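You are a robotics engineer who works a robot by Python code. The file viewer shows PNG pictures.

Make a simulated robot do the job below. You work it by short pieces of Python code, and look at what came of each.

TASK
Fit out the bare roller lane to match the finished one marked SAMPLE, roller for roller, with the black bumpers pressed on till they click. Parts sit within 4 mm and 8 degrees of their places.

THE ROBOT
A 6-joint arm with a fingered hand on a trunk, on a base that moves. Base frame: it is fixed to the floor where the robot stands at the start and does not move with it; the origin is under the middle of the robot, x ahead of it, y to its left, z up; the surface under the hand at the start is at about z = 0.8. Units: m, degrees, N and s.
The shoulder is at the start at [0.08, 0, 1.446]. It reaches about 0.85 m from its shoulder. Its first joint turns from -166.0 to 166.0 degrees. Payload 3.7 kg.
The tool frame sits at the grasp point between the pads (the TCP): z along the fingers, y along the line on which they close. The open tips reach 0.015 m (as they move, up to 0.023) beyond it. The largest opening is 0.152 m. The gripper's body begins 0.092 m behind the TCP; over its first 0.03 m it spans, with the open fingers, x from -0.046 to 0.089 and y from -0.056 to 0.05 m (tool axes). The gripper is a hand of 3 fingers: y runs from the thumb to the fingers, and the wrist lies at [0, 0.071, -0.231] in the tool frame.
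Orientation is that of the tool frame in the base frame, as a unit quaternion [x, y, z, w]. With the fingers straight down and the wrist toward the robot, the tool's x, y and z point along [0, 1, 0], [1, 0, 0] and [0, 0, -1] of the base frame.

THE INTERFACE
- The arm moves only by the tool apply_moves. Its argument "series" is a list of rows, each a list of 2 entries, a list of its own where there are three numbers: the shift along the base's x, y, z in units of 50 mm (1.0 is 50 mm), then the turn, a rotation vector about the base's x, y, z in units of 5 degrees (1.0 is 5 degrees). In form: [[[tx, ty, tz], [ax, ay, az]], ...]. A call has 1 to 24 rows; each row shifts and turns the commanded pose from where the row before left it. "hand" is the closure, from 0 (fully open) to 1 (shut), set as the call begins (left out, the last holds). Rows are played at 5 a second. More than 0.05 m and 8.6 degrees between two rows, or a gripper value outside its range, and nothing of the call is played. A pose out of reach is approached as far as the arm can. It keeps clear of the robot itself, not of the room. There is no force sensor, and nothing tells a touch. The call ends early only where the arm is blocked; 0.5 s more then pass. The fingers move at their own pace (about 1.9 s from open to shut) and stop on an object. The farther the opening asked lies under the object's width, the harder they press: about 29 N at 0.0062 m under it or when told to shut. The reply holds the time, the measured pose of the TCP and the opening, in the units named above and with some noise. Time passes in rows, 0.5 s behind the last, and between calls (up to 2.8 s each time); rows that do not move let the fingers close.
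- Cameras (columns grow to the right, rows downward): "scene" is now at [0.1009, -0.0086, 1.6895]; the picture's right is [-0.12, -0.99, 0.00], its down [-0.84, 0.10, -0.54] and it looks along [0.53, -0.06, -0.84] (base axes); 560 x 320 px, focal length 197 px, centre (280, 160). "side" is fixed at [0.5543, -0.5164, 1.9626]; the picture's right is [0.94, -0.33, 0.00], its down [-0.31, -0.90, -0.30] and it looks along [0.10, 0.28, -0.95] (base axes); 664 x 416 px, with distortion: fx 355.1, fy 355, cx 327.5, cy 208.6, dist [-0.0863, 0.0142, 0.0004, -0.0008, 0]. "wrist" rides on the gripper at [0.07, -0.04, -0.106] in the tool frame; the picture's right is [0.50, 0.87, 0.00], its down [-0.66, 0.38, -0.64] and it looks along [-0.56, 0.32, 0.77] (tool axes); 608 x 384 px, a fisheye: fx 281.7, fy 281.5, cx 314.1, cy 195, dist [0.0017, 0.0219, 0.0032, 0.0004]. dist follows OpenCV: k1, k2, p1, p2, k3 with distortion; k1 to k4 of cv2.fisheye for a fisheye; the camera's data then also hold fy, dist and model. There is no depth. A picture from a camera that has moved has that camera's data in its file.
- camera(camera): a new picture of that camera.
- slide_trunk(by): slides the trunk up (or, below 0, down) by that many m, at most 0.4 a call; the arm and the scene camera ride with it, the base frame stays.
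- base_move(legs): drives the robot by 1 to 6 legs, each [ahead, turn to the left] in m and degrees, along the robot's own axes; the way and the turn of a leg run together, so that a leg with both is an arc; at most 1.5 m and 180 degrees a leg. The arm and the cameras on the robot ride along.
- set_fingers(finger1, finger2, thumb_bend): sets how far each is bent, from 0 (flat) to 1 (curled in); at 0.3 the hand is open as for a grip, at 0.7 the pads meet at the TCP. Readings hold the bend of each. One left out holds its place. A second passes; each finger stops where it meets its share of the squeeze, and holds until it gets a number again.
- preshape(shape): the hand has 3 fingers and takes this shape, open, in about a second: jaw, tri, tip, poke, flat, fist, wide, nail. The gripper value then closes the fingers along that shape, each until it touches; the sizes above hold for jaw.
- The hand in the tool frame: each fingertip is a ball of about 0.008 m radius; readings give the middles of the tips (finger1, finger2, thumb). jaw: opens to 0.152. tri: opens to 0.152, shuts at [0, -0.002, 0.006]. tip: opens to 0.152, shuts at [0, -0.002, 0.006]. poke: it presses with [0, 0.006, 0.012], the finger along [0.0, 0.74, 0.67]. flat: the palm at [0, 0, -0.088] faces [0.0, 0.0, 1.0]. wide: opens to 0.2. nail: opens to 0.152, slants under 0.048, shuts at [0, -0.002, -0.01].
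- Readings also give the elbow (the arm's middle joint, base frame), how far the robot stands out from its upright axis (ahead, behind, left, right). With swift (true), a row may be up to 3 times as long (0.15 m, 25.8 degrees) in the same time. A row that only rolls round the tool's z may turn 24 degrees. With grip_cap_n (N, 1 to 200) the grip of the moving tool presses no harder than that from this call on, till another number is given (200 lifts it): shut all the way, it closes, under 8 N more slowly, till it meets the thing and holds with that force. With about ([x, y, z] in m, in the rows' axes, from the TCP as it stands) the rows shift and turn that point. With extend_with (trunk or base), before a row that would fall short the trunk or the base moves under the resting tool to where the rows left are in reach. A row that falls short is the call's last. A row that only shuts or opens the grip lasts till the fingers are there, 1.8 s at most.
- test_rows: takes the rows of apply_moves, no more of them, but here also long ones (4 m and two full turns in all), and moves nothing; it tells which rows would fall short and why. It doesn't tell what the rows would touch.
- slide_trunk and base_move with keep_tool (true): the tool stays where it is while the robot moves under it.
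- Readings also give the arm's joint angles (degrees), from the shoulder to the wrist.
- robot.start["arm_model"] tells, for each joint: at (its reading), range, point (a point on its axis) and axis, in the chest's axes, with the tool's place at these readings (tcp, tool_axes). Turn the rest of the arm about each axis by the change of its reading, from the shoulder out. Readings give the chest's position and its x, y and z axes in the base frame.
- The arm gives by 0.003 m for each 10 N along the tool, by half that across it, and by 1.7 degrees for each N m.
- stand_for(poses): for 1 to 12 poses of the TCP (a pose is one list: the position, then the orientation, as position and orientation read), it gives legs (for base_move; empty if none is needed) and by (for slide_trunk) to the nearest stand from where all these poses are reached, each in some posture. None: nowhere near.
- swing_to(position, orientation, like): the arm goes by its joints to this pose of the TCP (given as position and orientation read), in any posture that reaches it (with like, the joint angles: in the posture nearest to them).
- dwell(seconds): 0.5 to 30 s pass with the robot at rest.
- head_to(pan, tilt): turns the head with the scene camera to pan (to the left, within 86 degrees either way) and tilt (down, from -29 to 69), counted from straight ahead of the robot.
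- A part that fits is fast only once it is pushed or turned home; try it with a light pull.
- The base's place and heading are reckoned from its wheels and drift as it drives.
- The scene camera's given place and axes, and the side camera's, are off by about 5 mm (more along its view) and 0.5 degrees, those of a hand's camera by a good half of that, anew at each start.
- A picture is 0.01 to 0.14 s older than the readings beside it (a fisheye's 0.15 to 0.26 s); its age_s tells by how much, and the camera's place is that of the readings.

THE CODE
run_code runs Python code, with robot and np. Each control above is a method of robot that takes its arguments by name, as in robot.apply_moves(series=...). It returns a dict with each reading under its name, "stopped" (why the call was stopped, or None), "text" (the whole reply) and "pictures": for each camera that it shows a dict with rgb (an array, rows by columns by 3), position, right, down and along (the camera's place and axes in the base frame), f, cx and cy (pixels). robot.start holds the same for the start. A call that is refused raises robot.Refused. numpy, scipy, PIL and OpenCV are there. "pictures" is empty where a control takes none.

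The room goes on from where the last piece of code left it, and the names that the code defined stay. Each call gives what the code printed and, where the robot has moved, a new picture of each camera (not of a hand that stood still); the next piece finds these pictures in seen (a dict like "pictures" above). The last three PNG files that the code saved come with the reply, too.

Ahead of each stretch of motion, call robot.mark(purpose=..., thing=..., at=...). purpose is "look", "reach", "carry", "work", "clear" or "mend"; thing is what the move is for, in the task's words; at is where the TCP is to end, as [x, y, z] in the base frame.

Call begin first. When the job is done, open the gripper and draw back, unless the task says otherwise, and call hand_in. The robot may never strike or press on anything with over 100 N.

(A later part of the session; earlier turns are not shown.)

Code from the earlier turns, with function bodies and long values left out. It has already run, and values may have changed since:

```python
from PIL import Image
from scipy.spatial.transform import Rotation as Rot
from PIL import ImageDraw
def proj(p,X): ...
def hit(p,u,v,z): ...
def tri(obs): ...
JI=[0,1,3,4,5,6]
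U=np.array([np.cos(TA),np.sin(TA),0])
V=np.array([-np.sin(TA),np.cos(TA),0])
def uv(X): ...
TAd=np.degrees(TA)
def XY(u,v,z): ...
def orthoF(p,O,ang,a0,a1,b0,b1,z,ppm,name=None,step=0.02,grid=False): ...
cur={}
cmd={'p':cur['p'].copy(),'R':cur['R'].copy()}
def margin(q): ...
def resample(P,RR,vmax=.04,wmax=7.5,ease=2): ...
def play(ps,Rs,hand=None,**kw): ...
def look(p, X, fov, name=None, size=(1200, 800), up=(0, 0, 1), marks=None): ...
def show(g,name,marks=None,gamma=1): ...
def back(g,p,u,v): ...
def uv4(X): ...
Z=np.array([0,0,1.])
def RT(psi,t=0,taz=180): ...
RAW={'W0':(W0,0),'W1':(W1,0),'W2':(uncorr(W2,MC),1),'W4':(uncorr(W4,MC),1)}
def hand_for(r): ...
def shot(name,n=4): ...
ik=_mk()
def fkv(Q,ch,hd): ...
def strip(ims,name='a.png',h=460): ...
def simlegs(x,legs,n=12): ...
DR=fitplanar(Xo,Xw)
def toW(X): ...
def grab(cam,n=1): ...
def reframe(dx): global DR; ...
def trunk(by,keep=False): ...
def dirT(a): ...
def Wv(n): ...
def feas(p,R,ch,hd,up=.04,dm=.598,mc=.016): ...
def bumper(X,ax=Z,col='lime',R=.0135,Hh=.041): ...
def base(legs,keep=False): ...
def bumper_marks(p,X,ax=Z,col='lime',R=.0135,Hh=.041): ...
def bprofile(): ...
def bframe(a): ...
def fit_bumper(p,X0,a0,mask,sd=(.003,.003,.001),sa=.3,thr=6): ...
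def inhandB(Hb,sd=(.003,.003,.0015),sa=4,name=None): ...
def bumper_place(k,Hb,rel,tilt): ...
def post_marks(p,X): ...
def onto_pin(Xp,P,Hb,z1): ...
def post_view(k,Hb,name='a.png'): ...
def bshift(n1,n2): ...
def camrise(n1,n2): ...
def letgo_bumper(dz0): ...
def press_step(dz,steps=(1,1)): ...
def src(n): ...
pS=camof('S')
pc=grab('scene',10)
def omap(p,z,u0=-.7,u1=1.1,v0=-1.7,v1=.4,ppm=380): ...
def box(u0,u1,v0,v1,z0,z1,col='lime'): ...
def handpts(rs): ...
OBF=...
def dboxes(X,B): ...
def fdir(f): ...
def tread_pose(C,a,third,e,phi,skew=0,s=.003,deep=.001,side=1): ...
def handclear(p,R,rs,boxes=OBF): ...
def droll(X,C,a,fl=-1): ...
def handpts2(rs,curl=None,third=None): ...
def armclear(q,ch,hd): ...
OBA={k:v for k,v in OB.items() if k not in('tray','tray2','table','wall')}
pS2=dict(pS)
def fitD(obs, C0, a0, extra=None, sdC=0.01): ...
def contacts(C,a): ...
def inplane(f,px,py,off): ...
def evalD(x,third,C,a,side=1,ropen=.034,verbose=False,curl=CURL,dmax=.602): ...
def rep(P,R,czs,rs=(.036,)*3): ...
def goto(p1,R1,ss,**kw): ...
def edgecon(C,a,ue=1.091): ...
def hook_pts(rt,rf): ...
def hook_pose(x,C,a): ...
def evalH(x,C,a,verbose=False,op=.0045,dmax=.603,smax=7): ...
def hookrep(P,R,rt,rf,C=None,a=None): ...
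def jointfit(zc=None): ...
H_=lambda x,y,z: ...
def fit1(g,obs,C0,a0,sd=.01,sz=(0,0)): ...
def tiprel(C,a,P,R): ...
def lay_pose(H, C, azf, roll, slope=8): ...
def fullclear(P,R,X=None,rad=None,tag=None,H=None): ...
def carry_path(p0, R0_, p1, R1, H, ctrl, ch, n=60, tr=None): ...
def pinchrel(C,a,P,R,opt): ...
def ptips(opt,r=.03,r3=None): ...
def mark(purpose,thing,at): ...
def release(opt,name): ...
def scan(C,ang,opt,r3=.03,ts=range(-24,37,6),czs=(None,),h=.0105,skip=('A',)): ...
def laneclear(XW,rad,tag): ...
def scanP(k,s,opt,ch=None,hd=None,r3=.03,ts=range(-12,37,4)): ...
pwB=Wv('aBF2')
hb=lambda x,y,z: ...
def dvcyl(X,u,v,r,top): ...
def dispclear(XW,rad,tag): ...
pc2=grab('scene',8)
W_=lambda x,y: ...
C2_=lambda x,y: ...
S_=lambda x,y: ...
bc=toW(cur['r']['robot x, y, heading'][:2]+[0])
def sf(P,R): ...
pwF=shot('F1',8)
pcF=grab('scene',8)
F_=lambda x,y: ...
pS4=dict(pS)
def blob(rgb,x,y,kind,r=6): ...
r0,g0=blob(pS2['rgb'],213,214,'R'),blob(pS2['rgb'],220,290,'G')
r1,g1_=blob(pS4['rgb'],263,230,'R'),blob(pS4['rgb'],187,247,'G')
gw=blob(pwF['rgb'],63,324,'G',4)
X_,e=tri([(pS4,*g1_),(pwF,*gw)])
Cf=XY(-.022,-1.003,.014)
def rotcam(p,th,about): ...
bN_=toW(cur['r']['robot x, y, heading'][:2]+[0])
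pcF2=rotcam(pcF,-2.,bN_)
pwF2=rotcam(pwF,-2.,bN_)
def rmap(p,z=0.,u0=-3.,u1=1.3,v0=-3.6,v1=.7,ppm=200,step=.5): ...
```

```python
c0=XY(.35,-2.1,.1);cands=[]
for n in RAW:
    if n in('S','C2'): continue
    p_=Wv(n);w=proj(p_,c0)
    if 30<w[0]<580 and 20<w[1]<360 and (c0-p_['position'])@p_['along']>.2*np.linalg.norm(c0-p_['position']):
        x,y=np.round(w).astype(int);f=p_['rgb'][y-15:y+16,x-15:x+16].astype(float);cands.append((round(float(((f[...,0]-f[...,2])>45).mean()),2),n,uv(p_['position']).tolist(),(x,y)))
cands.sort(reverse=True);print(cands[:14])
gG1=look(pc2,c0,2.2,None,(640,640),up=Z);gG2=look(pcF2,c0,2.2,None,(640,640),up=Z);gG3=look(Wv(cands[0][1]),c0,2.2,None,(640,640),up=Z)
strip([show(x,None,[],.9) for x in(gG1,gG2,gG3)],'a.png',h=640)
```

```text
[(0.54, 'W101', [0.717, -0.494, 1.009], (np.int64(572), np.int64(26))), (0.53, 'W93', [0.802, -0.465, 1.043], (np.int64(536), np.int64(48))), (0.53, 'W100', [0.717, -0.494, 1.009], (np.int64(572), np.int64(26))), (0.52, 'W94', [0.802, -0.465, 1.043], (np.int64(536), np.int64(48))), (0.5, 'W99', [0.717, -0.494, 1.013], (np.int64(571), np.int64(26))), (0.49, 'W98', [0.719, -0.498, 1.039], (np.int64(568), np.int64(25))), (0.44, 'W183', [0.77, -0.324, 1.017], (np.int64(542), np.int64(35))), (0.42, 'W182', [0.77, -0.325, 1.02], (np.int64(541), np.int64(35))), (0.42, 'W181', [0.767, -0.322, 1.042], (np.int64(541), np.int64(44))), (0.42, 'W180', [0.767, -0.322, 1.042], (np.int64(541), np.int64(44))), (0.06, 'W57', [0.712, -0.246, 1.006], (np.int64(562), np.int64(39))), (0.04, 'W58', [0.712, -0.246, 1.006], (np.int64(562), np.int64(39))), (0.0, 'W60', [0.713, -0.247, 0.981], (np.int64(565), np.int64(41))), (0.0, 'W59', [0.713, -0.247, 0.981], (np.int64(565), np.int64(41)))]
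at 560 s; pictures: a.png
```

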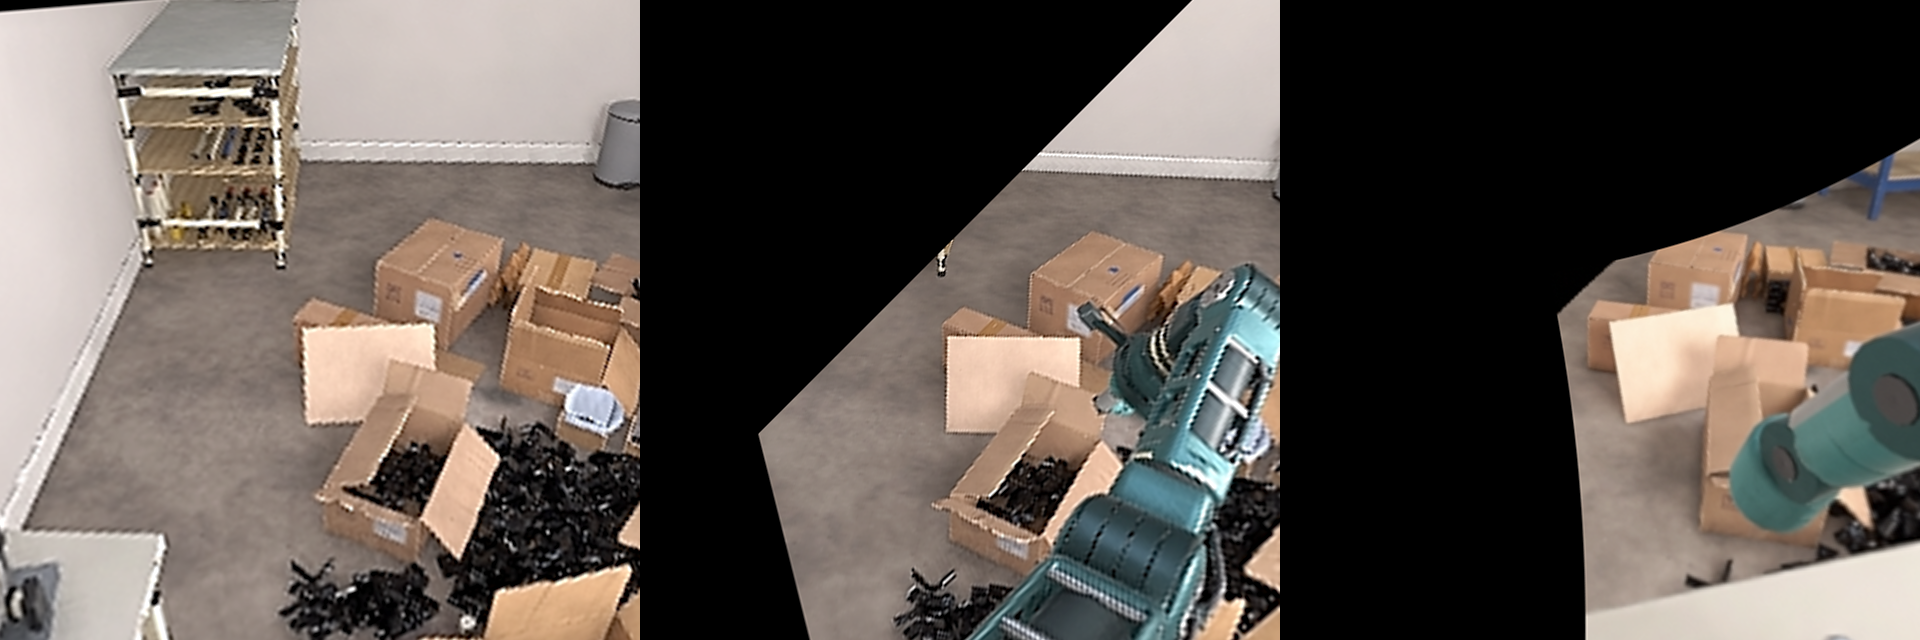

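```python
p3=Wv(cands[0][1]);A_=lambda x,y:(pc2,*back(gG1,pc2,x,y));B_=lambda x,y:(p3,*back(gG3,p3,x-1280,y))
for k,ob in {'small top front':[A_(293,320),B_(1588,322)],'small top back':[A_(313,298),B_(1597,301)],'board foot':[A_(308,424),B_(1626,421)],'big top front left':[A_(375,265),B_(1650,271)],'big top front right':[A_(450,287),B_(1728,279)],'big top back right':[A_(503,237),B_(1747,234)]}.items():
    X_,e=tri(ob);print(k,uv(X_),e)
for k,q,z in(('cart leg',(282,267),0),('cart leg wall',(148,267),0),('big back left',(432,219),.3),('carton2 foot',(325,530),0),('carton2 foot b',(420,570),0),('carton2 flap',(316,497),.2),('P2 a',(292,562),.02),('P2 b',(280,612),.02),('P2 c',(330,572),.02),('C',(467,622),.028),('wall',(450,163),0),('bin',(620,190),0)): print(k,uv(hit(*A_(*q),z)))
```

```text
small top front [ 0.428 -1.946  0.195] [array([0. , 0.9]), array([ 1.8, -0.6])]
small top back [ 0.369 -2.079  0.194] [array([0.1, 0.8]), array([ 1.5, -0.5])]
board foot [ 0.372 -1.675  0.007] [array([-0.1,  0.4]), array([ 0.8, -0.1])]
big top front left [ 0.157 -2.194  0.244] [array([0., 2.]), array([ 3.5, -0.7])]
big top front right [-0.081 -2.064  0.245] [array([-0.1,  1.8]), array([ 3. , -0.3])]
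big top back right [-0.304 -2.378  0.271] [array([-0. ,  1.1]), array([ 1.7, -0.2])]
cart leg [ 0.523 -2.618  0.   ]
cart leg wall [ 1.074 -2.601  0.   ]
big back left [-0.052 -2.478  0.3  ]
carton2 foot [ 0.312 -1.293  0.   ]
carton2 foot b [ 0.075 -1.18   0.   ]
carton2 flap [ 0.332 -1.228  0.2  ]
P2 a [ 0.39  -1.178  0.02 ]
P2 b [ 0.409 -1.042  0.02 ]
P2 c [ 0.296 -1.153  0.02 ]
C [-0.015 -1.026  0.028]
wall [-0.296 -3.731  0.   ]
bin [-1.1   -3.415  0.   ]
at 560 s; pictures: none, as the robot has not moved
```

```python
def setbase(ut,vt,ht):
    # the base truly stands at (ut, vt) with heading ht: correct the frame
    bs=toW(cur['r']['robot x, y, heading'][:2]+[0]);th=np.radians(cur['hd']-TAd-ht);t=bs-Rot.from_euler('z',th).as_matrix()@XY(ut,vt,0);reframe([t[0],t[1],th])
def bpose(): b=toW(cur['r']['robot x, y, heading'][:2]+[0]);return np.array([b@U,b@V,cur['hd']-TAd])
DR0=DR.copy();setbase(.196,-.039,-86.2);print(bpose(),DR)
L1=[[0,-6.5],[.255,0],[.03,-9]];print(simlegs(bpose(),L1,1))
mark('mend','white roller on the floor',toW(cur['r']['position'])-V*.28-U*.2)
base(L1);print(bpose())
pwG=shot('F2',8);pcG=grab('scene',8);pS5=dict(pS);pS5['rgb']=grab('side',8)['rgb']
Image.fromarray(pwG['rgb']).resize((1520,960),Image.BICUBIC).save('a.png')
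```

```text
[ 1.96e-01 -3.90e-02 -8.62e+01] [-0.0068588  -0.00291254 -0.02533024]
[[ 1.96000000e-01 -3.90000000e-02 -8.62000000e+01]
 [ 1.96000000e-01 -3.90000000e-02 -9.27000000e+01]
 [ 1.83987855e-01 -2.93716918e-01 -9.27000000e+01]
 [ 1.80227858e-01 -3.23480359e-01 -1.01700000e+02]]
time: 565.1
position: [-0.2989, -0.9318, 0.9713]
orientation: [-0.659, 0.678, -0.079, -0.316]
opening: 0.0387
shape: fingers
bend: [0.58, 0.58, 0.58]
fingertips: [[0.0269, 0.0161, 0.0064], [-0.0274, 0.0163, 0.0072], [0.0003, -0.0301, 0.0058]]
joint angles: [30.1, 59.0, 0.0, 52.0, 37.3, -102.7, 45.1]
elbow: [-0.1054, -0.6269, 1.117]
trunk travel left (down, up): [-0.621, 0.219]
robot x, y, heading: [0.1434, -0.3356, -106.1]
stands out: [0.741, 0.268, 0.304, 0.344]
chest position: [0.1424, -0.3344, 1.261]
chest axes: [[-0.2781, -0.9606, -0.0001], [0.9606, -0.2781, 0.0001], [-0.0001, 0.0, 1.0]]
head pan, tilt: [-65.1, 49.9]
stopped in leg 3: the robot was blocked (the scanner: something stands in the base's way); the commanded pose is now the measured one
t 565.1 base [ 0.1841 -0.3154  0.    ] -97.8 tcp [-0.1675 -0.9692  0.9713]
[  0.18407753  -0.31541633 -97.8       ]
at 565 s; pictures: scene, wrist, side, a.png
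```

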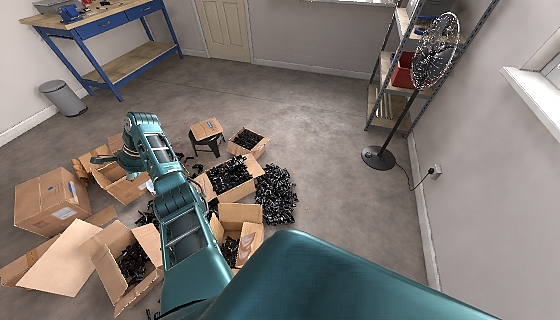

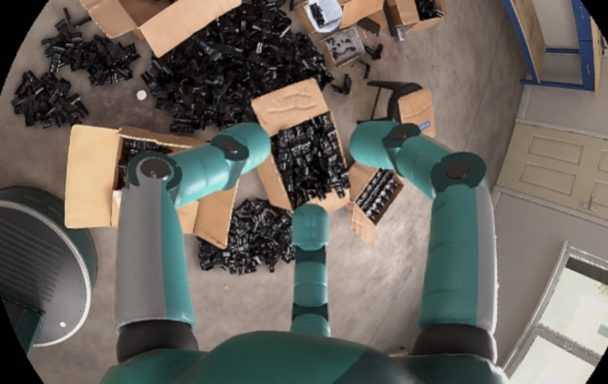

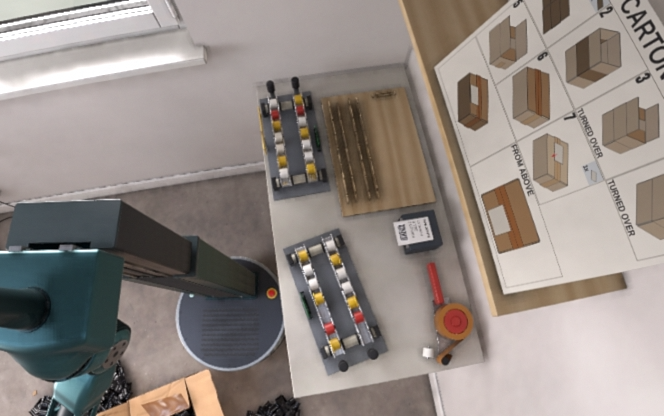

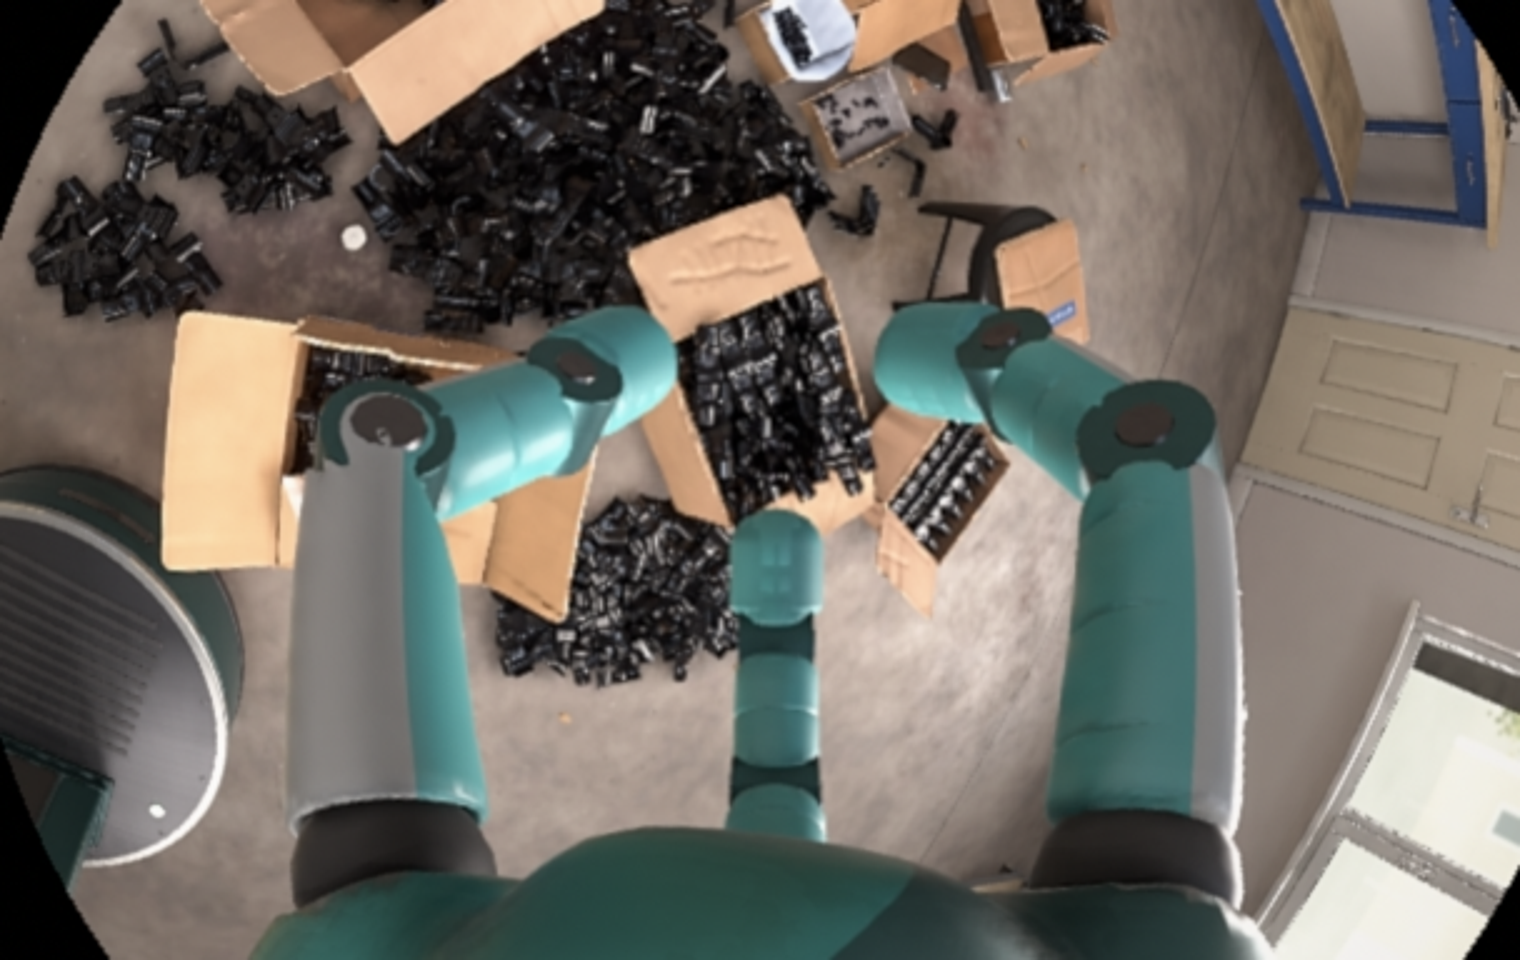

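```python
RL_=RT(105,6,60);pLk=XY(.04,-.915,.93)
q1_,d1_=ik(pLk,RL_,cur['ch'],cur['hd']);print(q1_[JI].round(),d1_)
qa=cur['q'];s=np.linspace(0,1,30);Pj,Rj,_=fkv(qa+np.outer(s,q1_-qa),cur['ch'],cur['hd']);Pj=Pj+np.outer(1-s,cmd['p']-Pj[0])+np.outer(s,pLk-Pj[-1]);Rj[0]=cmd['R'];Rj[-1]=RL_
ps,Rs=resample(list(Pj),list(Rj),vmax=.04,wmax=8);print(len(ps),min(margin(ik(a,b,cur['ch'],cur['hd'])[0]) for a,b in zip(ps,Rs)))
mark('mend','white roller on the floor',pLk-Z*.62)
play(ps,Rs,hand=float(hand_for(.06)));shot('F3',6)
trunk(-.32);shot('F4',6)
strip([show(Wv('F3'),None,[],.85),show(Wv('F4'),None,[],.85)],'a.png',h=600)
```

```text
[ 10.  37.  94.  19. -90. 153.] 0.46656662803635424
14 12.690314777693487
t 568.5 err [ 1.2 -0.8  0.1] [-0.1  -0.21 -0.03] q [  9.7  37.2  93.7  19.2 -90.1 153.3] chest [ 0.12712596 -0.34081444  1.261     ] bend [0.43, 0.43, 0.44] open 0.1018
t 572.6 [ 0.041  -0.9162  0.61  ] [ 0.0405 -0.9156  0.6096] [ 0.12545689 -0.33957177  0.9403    ] [  9.6  37.4  93.7  19.2 -90.3 153.3]
at 573 s; pictures: scene, wrist, side, a.png
```

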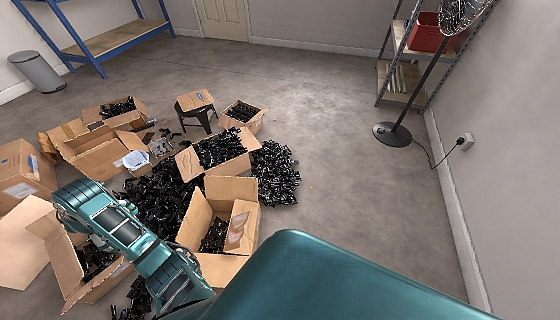

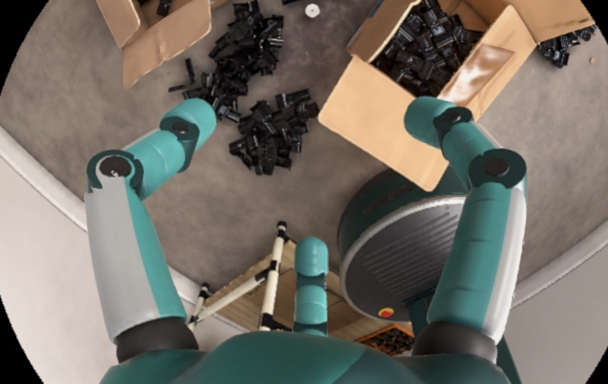

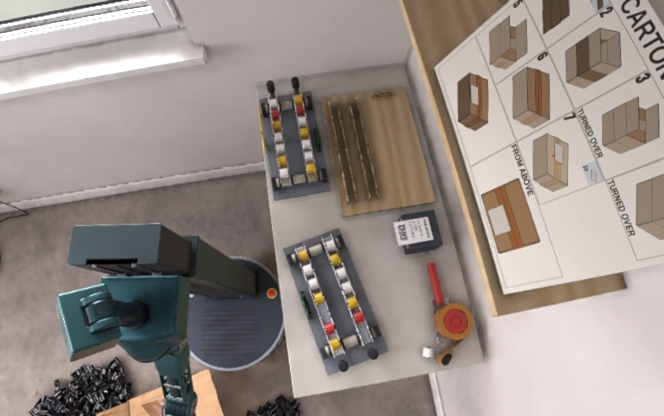

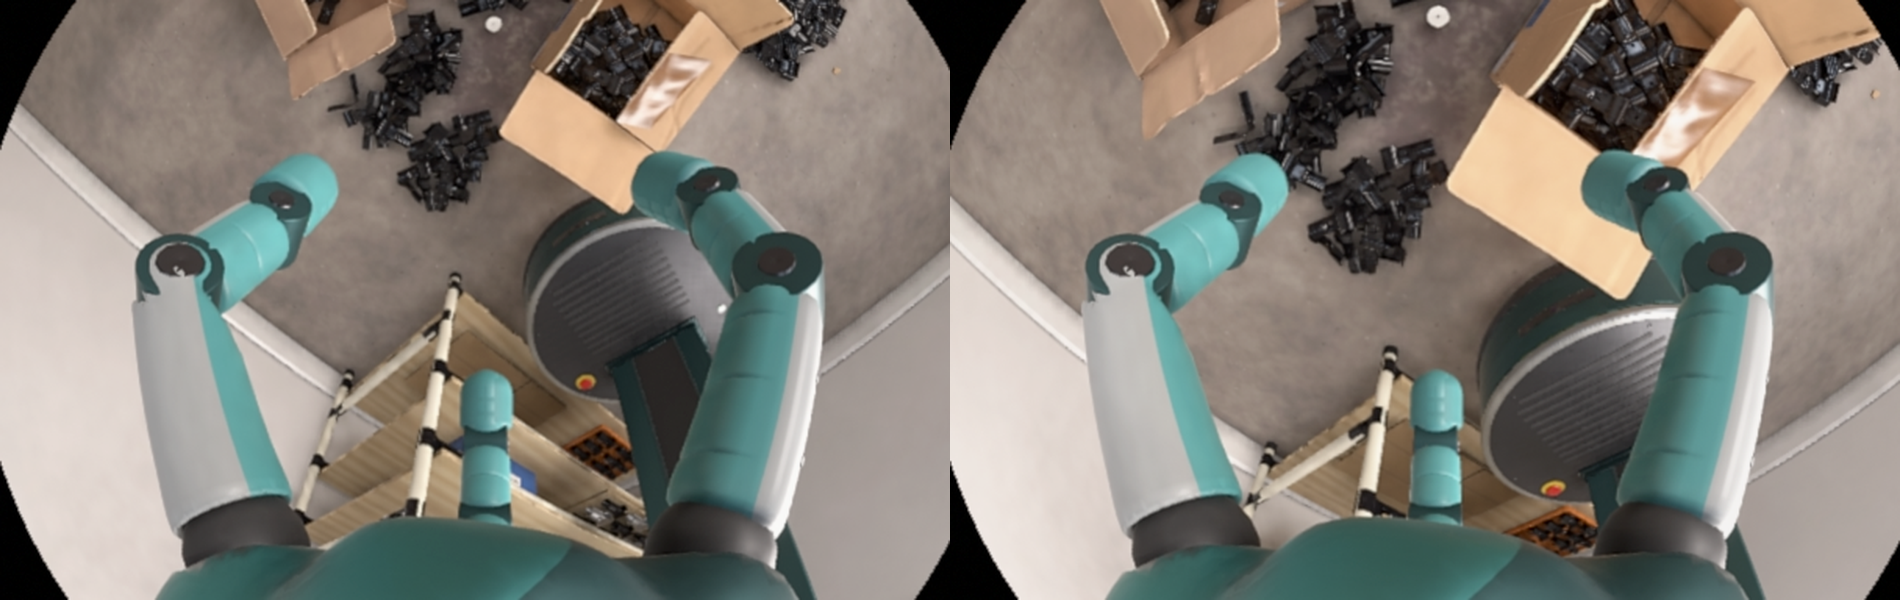

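```python
c0=XY(.0,-.8,.15);GF={n:look(Wv(n),c0,.75,None,(640,640),up=-V) for n in('F2','F3','F4')}
strip([show(GF[n],None,[],.85) for n in GF],'a.png',h=640)
```

```text
at 573 s; pictures: a.png
```

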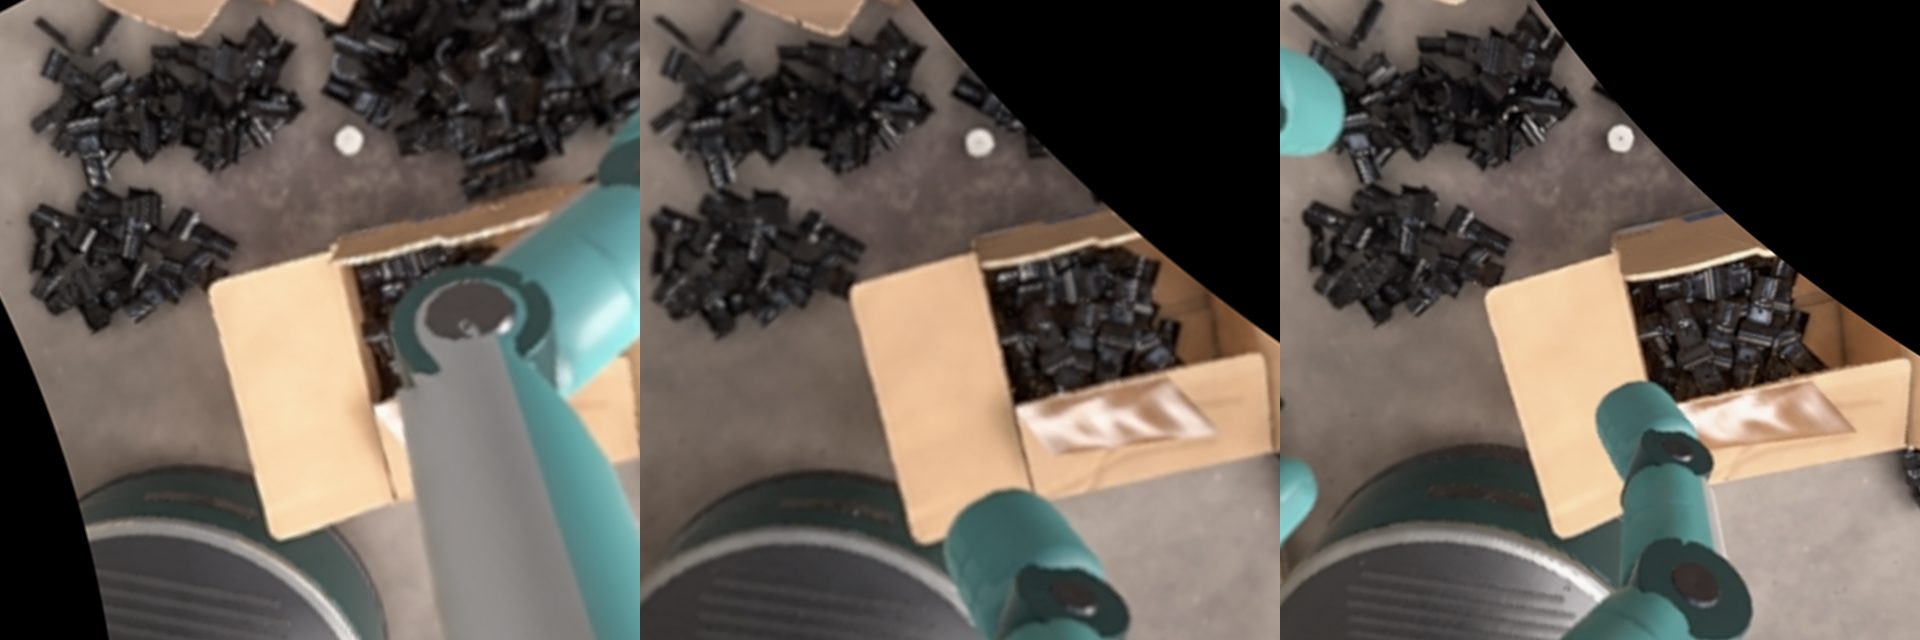

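```python
pcH=grab('scene',8);c1=XY(0,-.87,.15)
VV={'aBF2':pwB,'F1':pwF2,'F2':Wv('F2'),'F4':Wv('F4'),'pc':pc,'pcH':pcH}
GV={n:look(p_,c1,.5,None,(600,600),up=(-V if n[0]=='F' else Z)) for n,p_ in VV.items()}
ims=[show(GV[n],None,[],.85) for n in GV];Image.fromarray(np.vstack([np.hstack([np.array(i) for i in ims[:3]]),np.hstack([np.array(i) for i in ims[3:]])])).save('a.png')
```

```text
at 573 s; pictures: a.png
```

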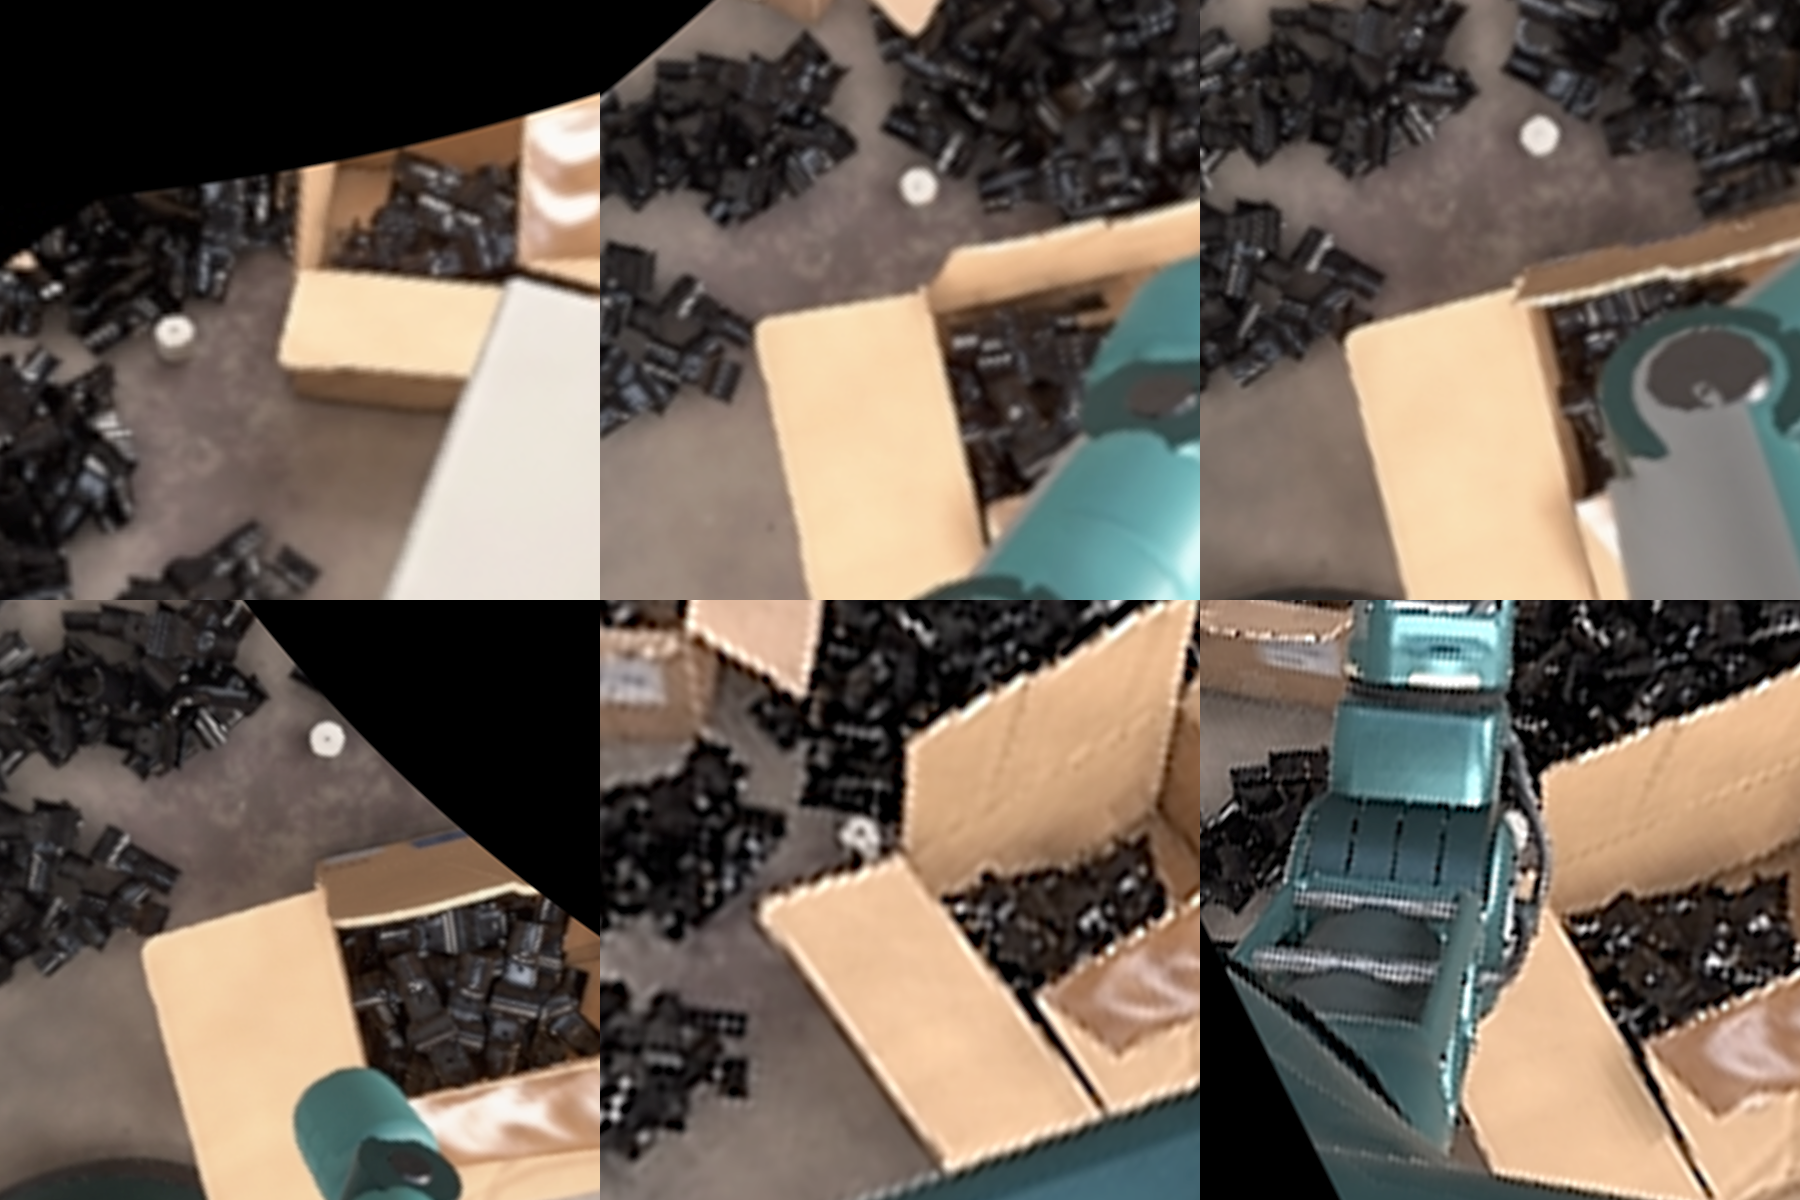

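```python
import inspect
pw=shot('G0');pc0=grab('scene',4)
Image.fromarray(pw['rgb']).resize((1216,768),Image.BICUBIC).save('w.png');Image.fromarray(pc0['rgb']).resize((1120,640),Image.BICUBIC).save('s.png')
print(cur['r']['text'])
```

```text
time: 572.6
position: [-0.0849, -0.9094, 0.61]
orientation: [-0.058, 0.997, -0.039, -0.034]
opening: 0.1018
shape: jaw
bend: [0.43, 0.43, 0.44]
fingertips: [[0.0513, 0.0302, 0.0074], [-0.0521, 0.0305, 0.0056], [-0.0001, -0.06, 0.0058]]
joint angles: [9.6, 37.4, 0.0, 93.7, 19.2, -90.3, 153.3]
elbow: [0.0175, -0.6227, 0.6901]
trunk travel left (down, up): [-0.301, 0.539]
robot x, y, heading: [0.1434, -0.3356, -106.1]
stands out: [0.694, 0.268, 0.304, 0.304]
chest position: [0.1408, -0.3332, 0.9403]
chest axes: [[-0.278, -0.9606, -0.0002], [0.9606, -0.278, 0.0], [-0.0001, -0.0002, 1.0]]
head pan, tilt: [-65.1, 50.0]
at 573 s; pictures: w.png, s.png
```

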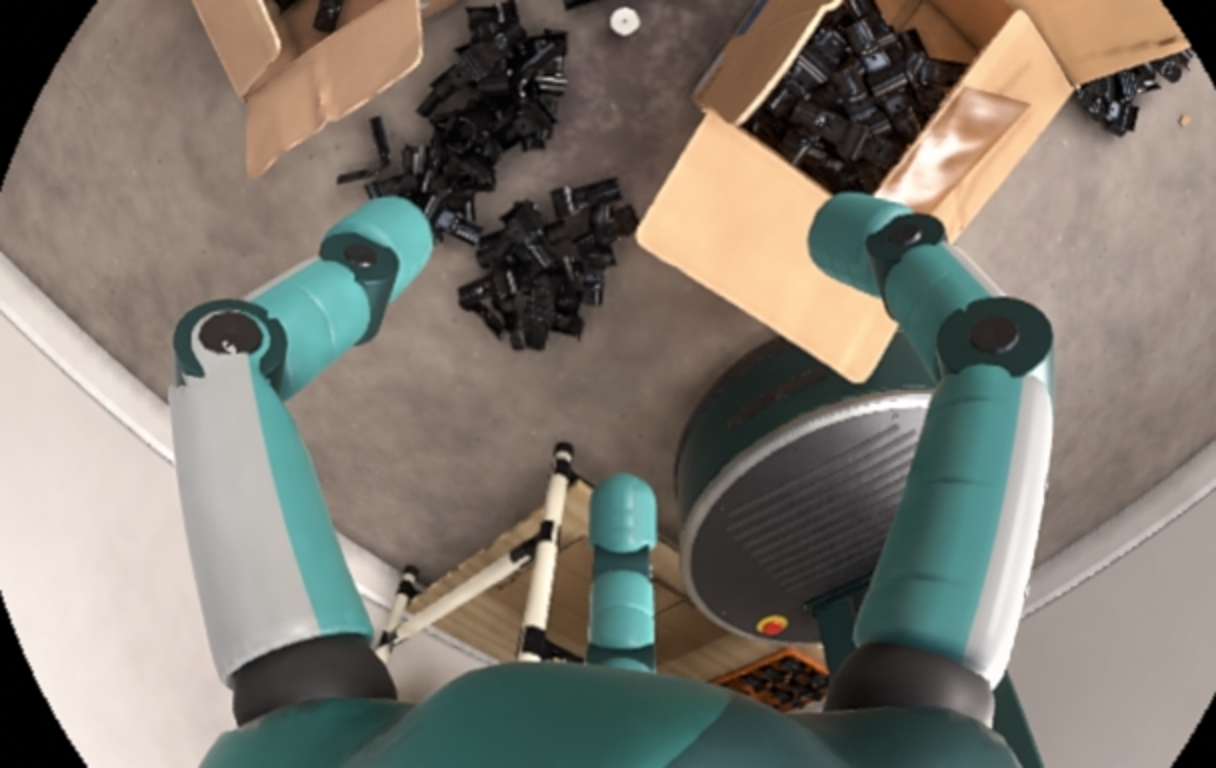

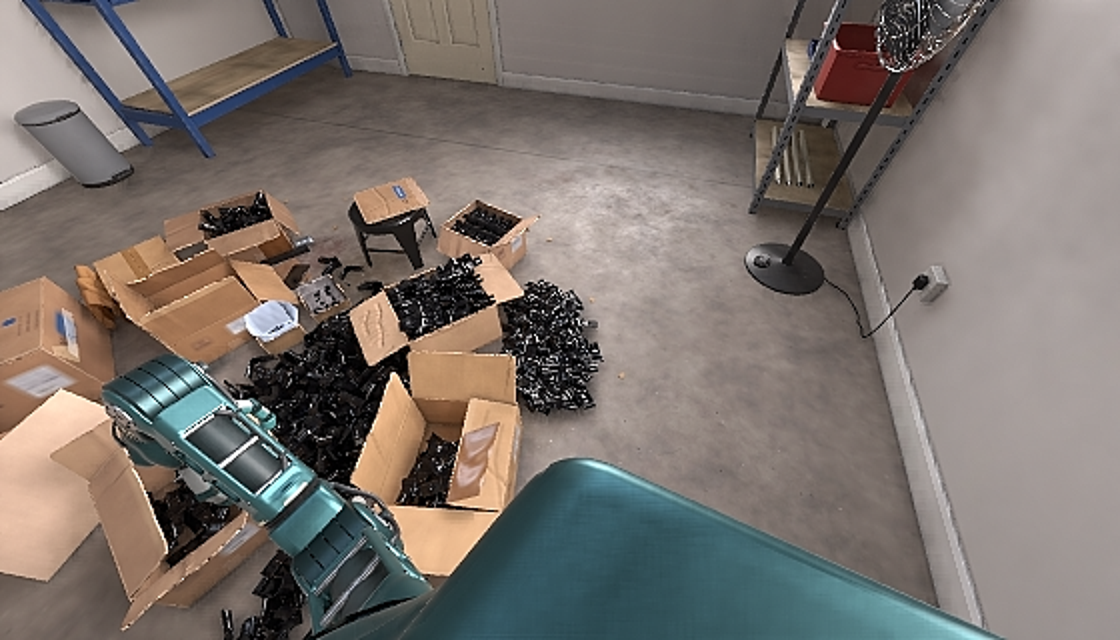

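```python
ps_=grab('side',4)
Image.fromarray(ps_['rgb']).resize((1660,1040),Image.BICUBIC).save('side.png')
print({k:type(v) for k,v in VV.items()} if isinstance(VV,dict) else type(VV), type(GV))
print(OBA);print(OBF)
```

```text
{'aBF2': <class 'dict'>, 'F1': <class 'dict'>, 'F2': <class 'dict'>, 'F4': <class 'dict'>, 'pc': <class 'dict'>, 'pcH': <class 'dict'>} <class 'dict'>
{'sample': (0.52, 0.7, 0.008, 0.41, 0.79, 0.886), 'sbump': (0.54, 0.67, 0.38, 0.415, 0.79, 0.925), 'ssign': (0.505, 0.54, 0.08, 0.29, 0.79, 0.968), 'lwall': (-1, 1.3, 0.495, 0.7, 0, 3), 'shelf': (0.88, 1.1, -0.47, 0.5, 1.27, 1.9), 'printer': (0.92, 1.028, -0.262, -0.141, 0.79, 0.874), 'tape': (0.94, 1.08, -0.62, -0.29, 0.79, 0.857), 'posts': (0.645, 0.755, -0.56, -0.52, 0.79, 0.885), 'lane0': (np.float64(0.6287), np.float64(0.7504), np.float64(-0.5453), np.float64(-0.48119999999999996), 0.79, 0.897), 'lane1': (np.float64(0.6205), np.float64(0.7421), np.float64(-0.5035999999999999), np.float64(-0.4395), 0.79, 0.897), 'lane2': (np.float64(0.6122), np.float64(0.7338), np.float64(-0.462), np.float64(-0.3978), 0.79, 0.897), 'lane3': (np.float64(0.6039), np.float64(0.7256), np.float64(-0.4203), np.float64(-0.35609999999999997), 0.79, 0.897), 'lane4': (np.float64(0.5956), np.float64(0.7173), np.float64(-0.3786), np.float64(-0.31439999999999996), 0.79, 0.897), 'lane5': (np.float64(0.5874), np.float64(0.709), np.float64(-0.33690000000000003), np.float64(-0.2728), 0.79, 0.897), 'lane6': (np.float64(0.5791), np.float64(0.7007), np.float64(-0.2952), np.float64(-0.2311), 0.79, 0.897), 'lane7': (np.float64(0.5708), np.float64(0.6925), np.float64(-0.2535), np.float64(-0.1894), 0.79, 0.897), 'lane8': (np.float64(0.5626), np.float64(0.6842), np.float64(-0.2118), np.float64(-0.1477), 0.79, 0.897), 'bN': (np.float64(0.6368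), np.float64(0.6648000000000001), np.float64(-0.5640000000000001), np.float64(-0.536), 0.79, 0.917), 'bF': (0.7267879469394165, 0.7547879469394165, -0.5473817593296691, -0.5193817593296691, 0.79, 0.917), 'label': (0.88, 1.0, -0.243, -0.163, 0.87, 0.879), 'sample2': (0.55, 0.68, 0.028, 0.41, 0.79, 0.897), 'sampleB': (0.505, 0.71, -0.005, 0.41, 0.79, 0.815), 'table': (0.498, 1.091, -0.63, 0.5, 0.7, 0.797), 'wall': (1.1152, 1.3, -2, 2, 0, 3), 'tray': (0.733, 1.066, -0.0965, 0.39, 0.79, 0.807), 'ribs': (0.755, 0.875, -0.06, 0.347, 0.79, 0.83)}
{'table': (0.498, 1.091, -0.63, 0.5, 0.7, 0.797), 'wall': (1.1152, 1.3, -2, 2, 0, 3), 'tray': (0.733, 1.066, -0.0965, 0.39, 0.79, 0.807), 'ribs': (0.755, 0.875, -0.06, 0.347, 0.79, 0.83), 'printer': (0.92, 1.028, -0.262, -0.141, 0.79, 0.874), 'label': (0.88, 1.0, -0.243, -0.163, 0.87, 0.879), 'shelf': (0.88, 1.1, -0.47, 0.5, 1.27, 1.9)}
at 573 s; pictures: side.png
```

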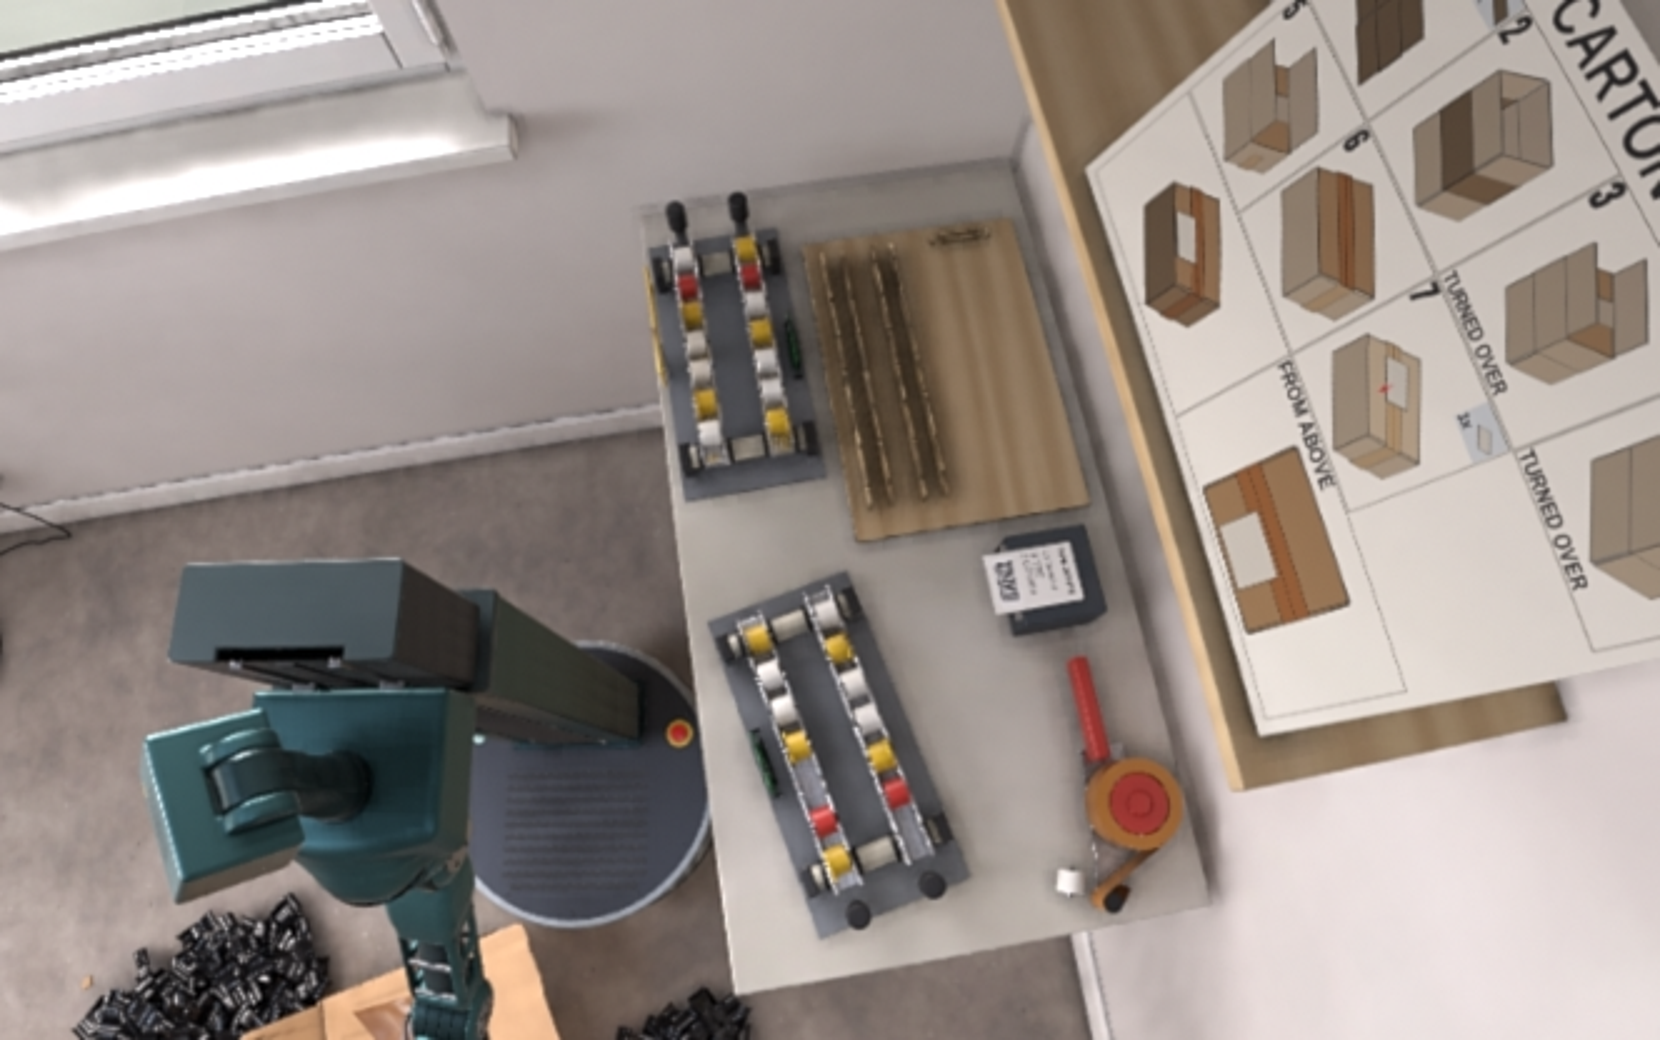

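```python
for k,v in VV.items(): print(k,uv4(v['position']),np.round([v['along']@U,v['along']@V,v['along'][2]],2),v['rgb'].shape)
print('G0',uv4(pw['position']),'scene',uv4(pc0['position']),'side',uv4(pS['position']))
for k,v in GV.items(): print(k,uv4(v['position']),v['rgb'].shape,v['f'])
print([k for k in RAW if k.startswith('F') or k.startswith('aB')])
ims=[show(GV[k],None) for k in GV]
W_=max(i.size[0] for i in ims);H_=max(i.size[1] for i in ims);print(W_,H_)
for j in range(0,len(ims),2):
    im=Image.new('RGB',(W_*2,H_))
    for i,x in enumerate(ims[j:j+2]): im.paste(x,(i*W_,0))
    im.save('v%d.png'%(j//2))
```

```text
aBF2 [ 0.7346 -0.5926  1.0699] [ 0.01  0.48 -0.88] (384, 608, 3)
F1 [ 0.0594 -0.7265  1.0829] [-0.59 -0.1  -0.8 ] (384, 608, 3)
F2 [-0.091  -0.9681  1.0826] [-0.6   0.02 -0.8 ] (384, 608, 3)
F4 [-0.011  -0.9629  0.7289] [ 0.41  0.38 -0.83] (384, 608, 3)
pc [ 0.2871 -0.0801  1.4761] [ 0.27 -0.58 -0.77] (320, 560, 3)
pcH [ 0.1018 -0.3668  1.193 ] [-0.61 -0.19 -0.77] (320, 560, 3)
G0 [-0.011  -0.9629  0.7289] scene [ 0.1018 -0.3668  1.193 ] side [ 0.6332 -0.4198  1.9654]
aBF2 [ 0.7346 -0.5926  1.0699] (600, 600, 3) 1451.2896609567654
F1 [ 0.0594 -0.7265  1.0829] (600, 600, 3) 1134.8822253973349
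F2 [-0.091  -0.9681  1.0826] (600, 600, 3) 1130.5655740625184
F4 [-0.011  -0.9629  0.7289] (600, 600, 3) 703.6496239890139
pc [ 0.2871 -0.0801  1.4761] (600, 600, 3) 1883.9888805744638
pcH [ 0.1018 -0.3668  1.193 ] (600, 600, 3) 1394.9984732411315
['aBF', 'aBF2', 'F1', 'F2', 'F3', 'F4']
600 600
at 573 s; pictures: v0.png, v1.png, v2.png
```

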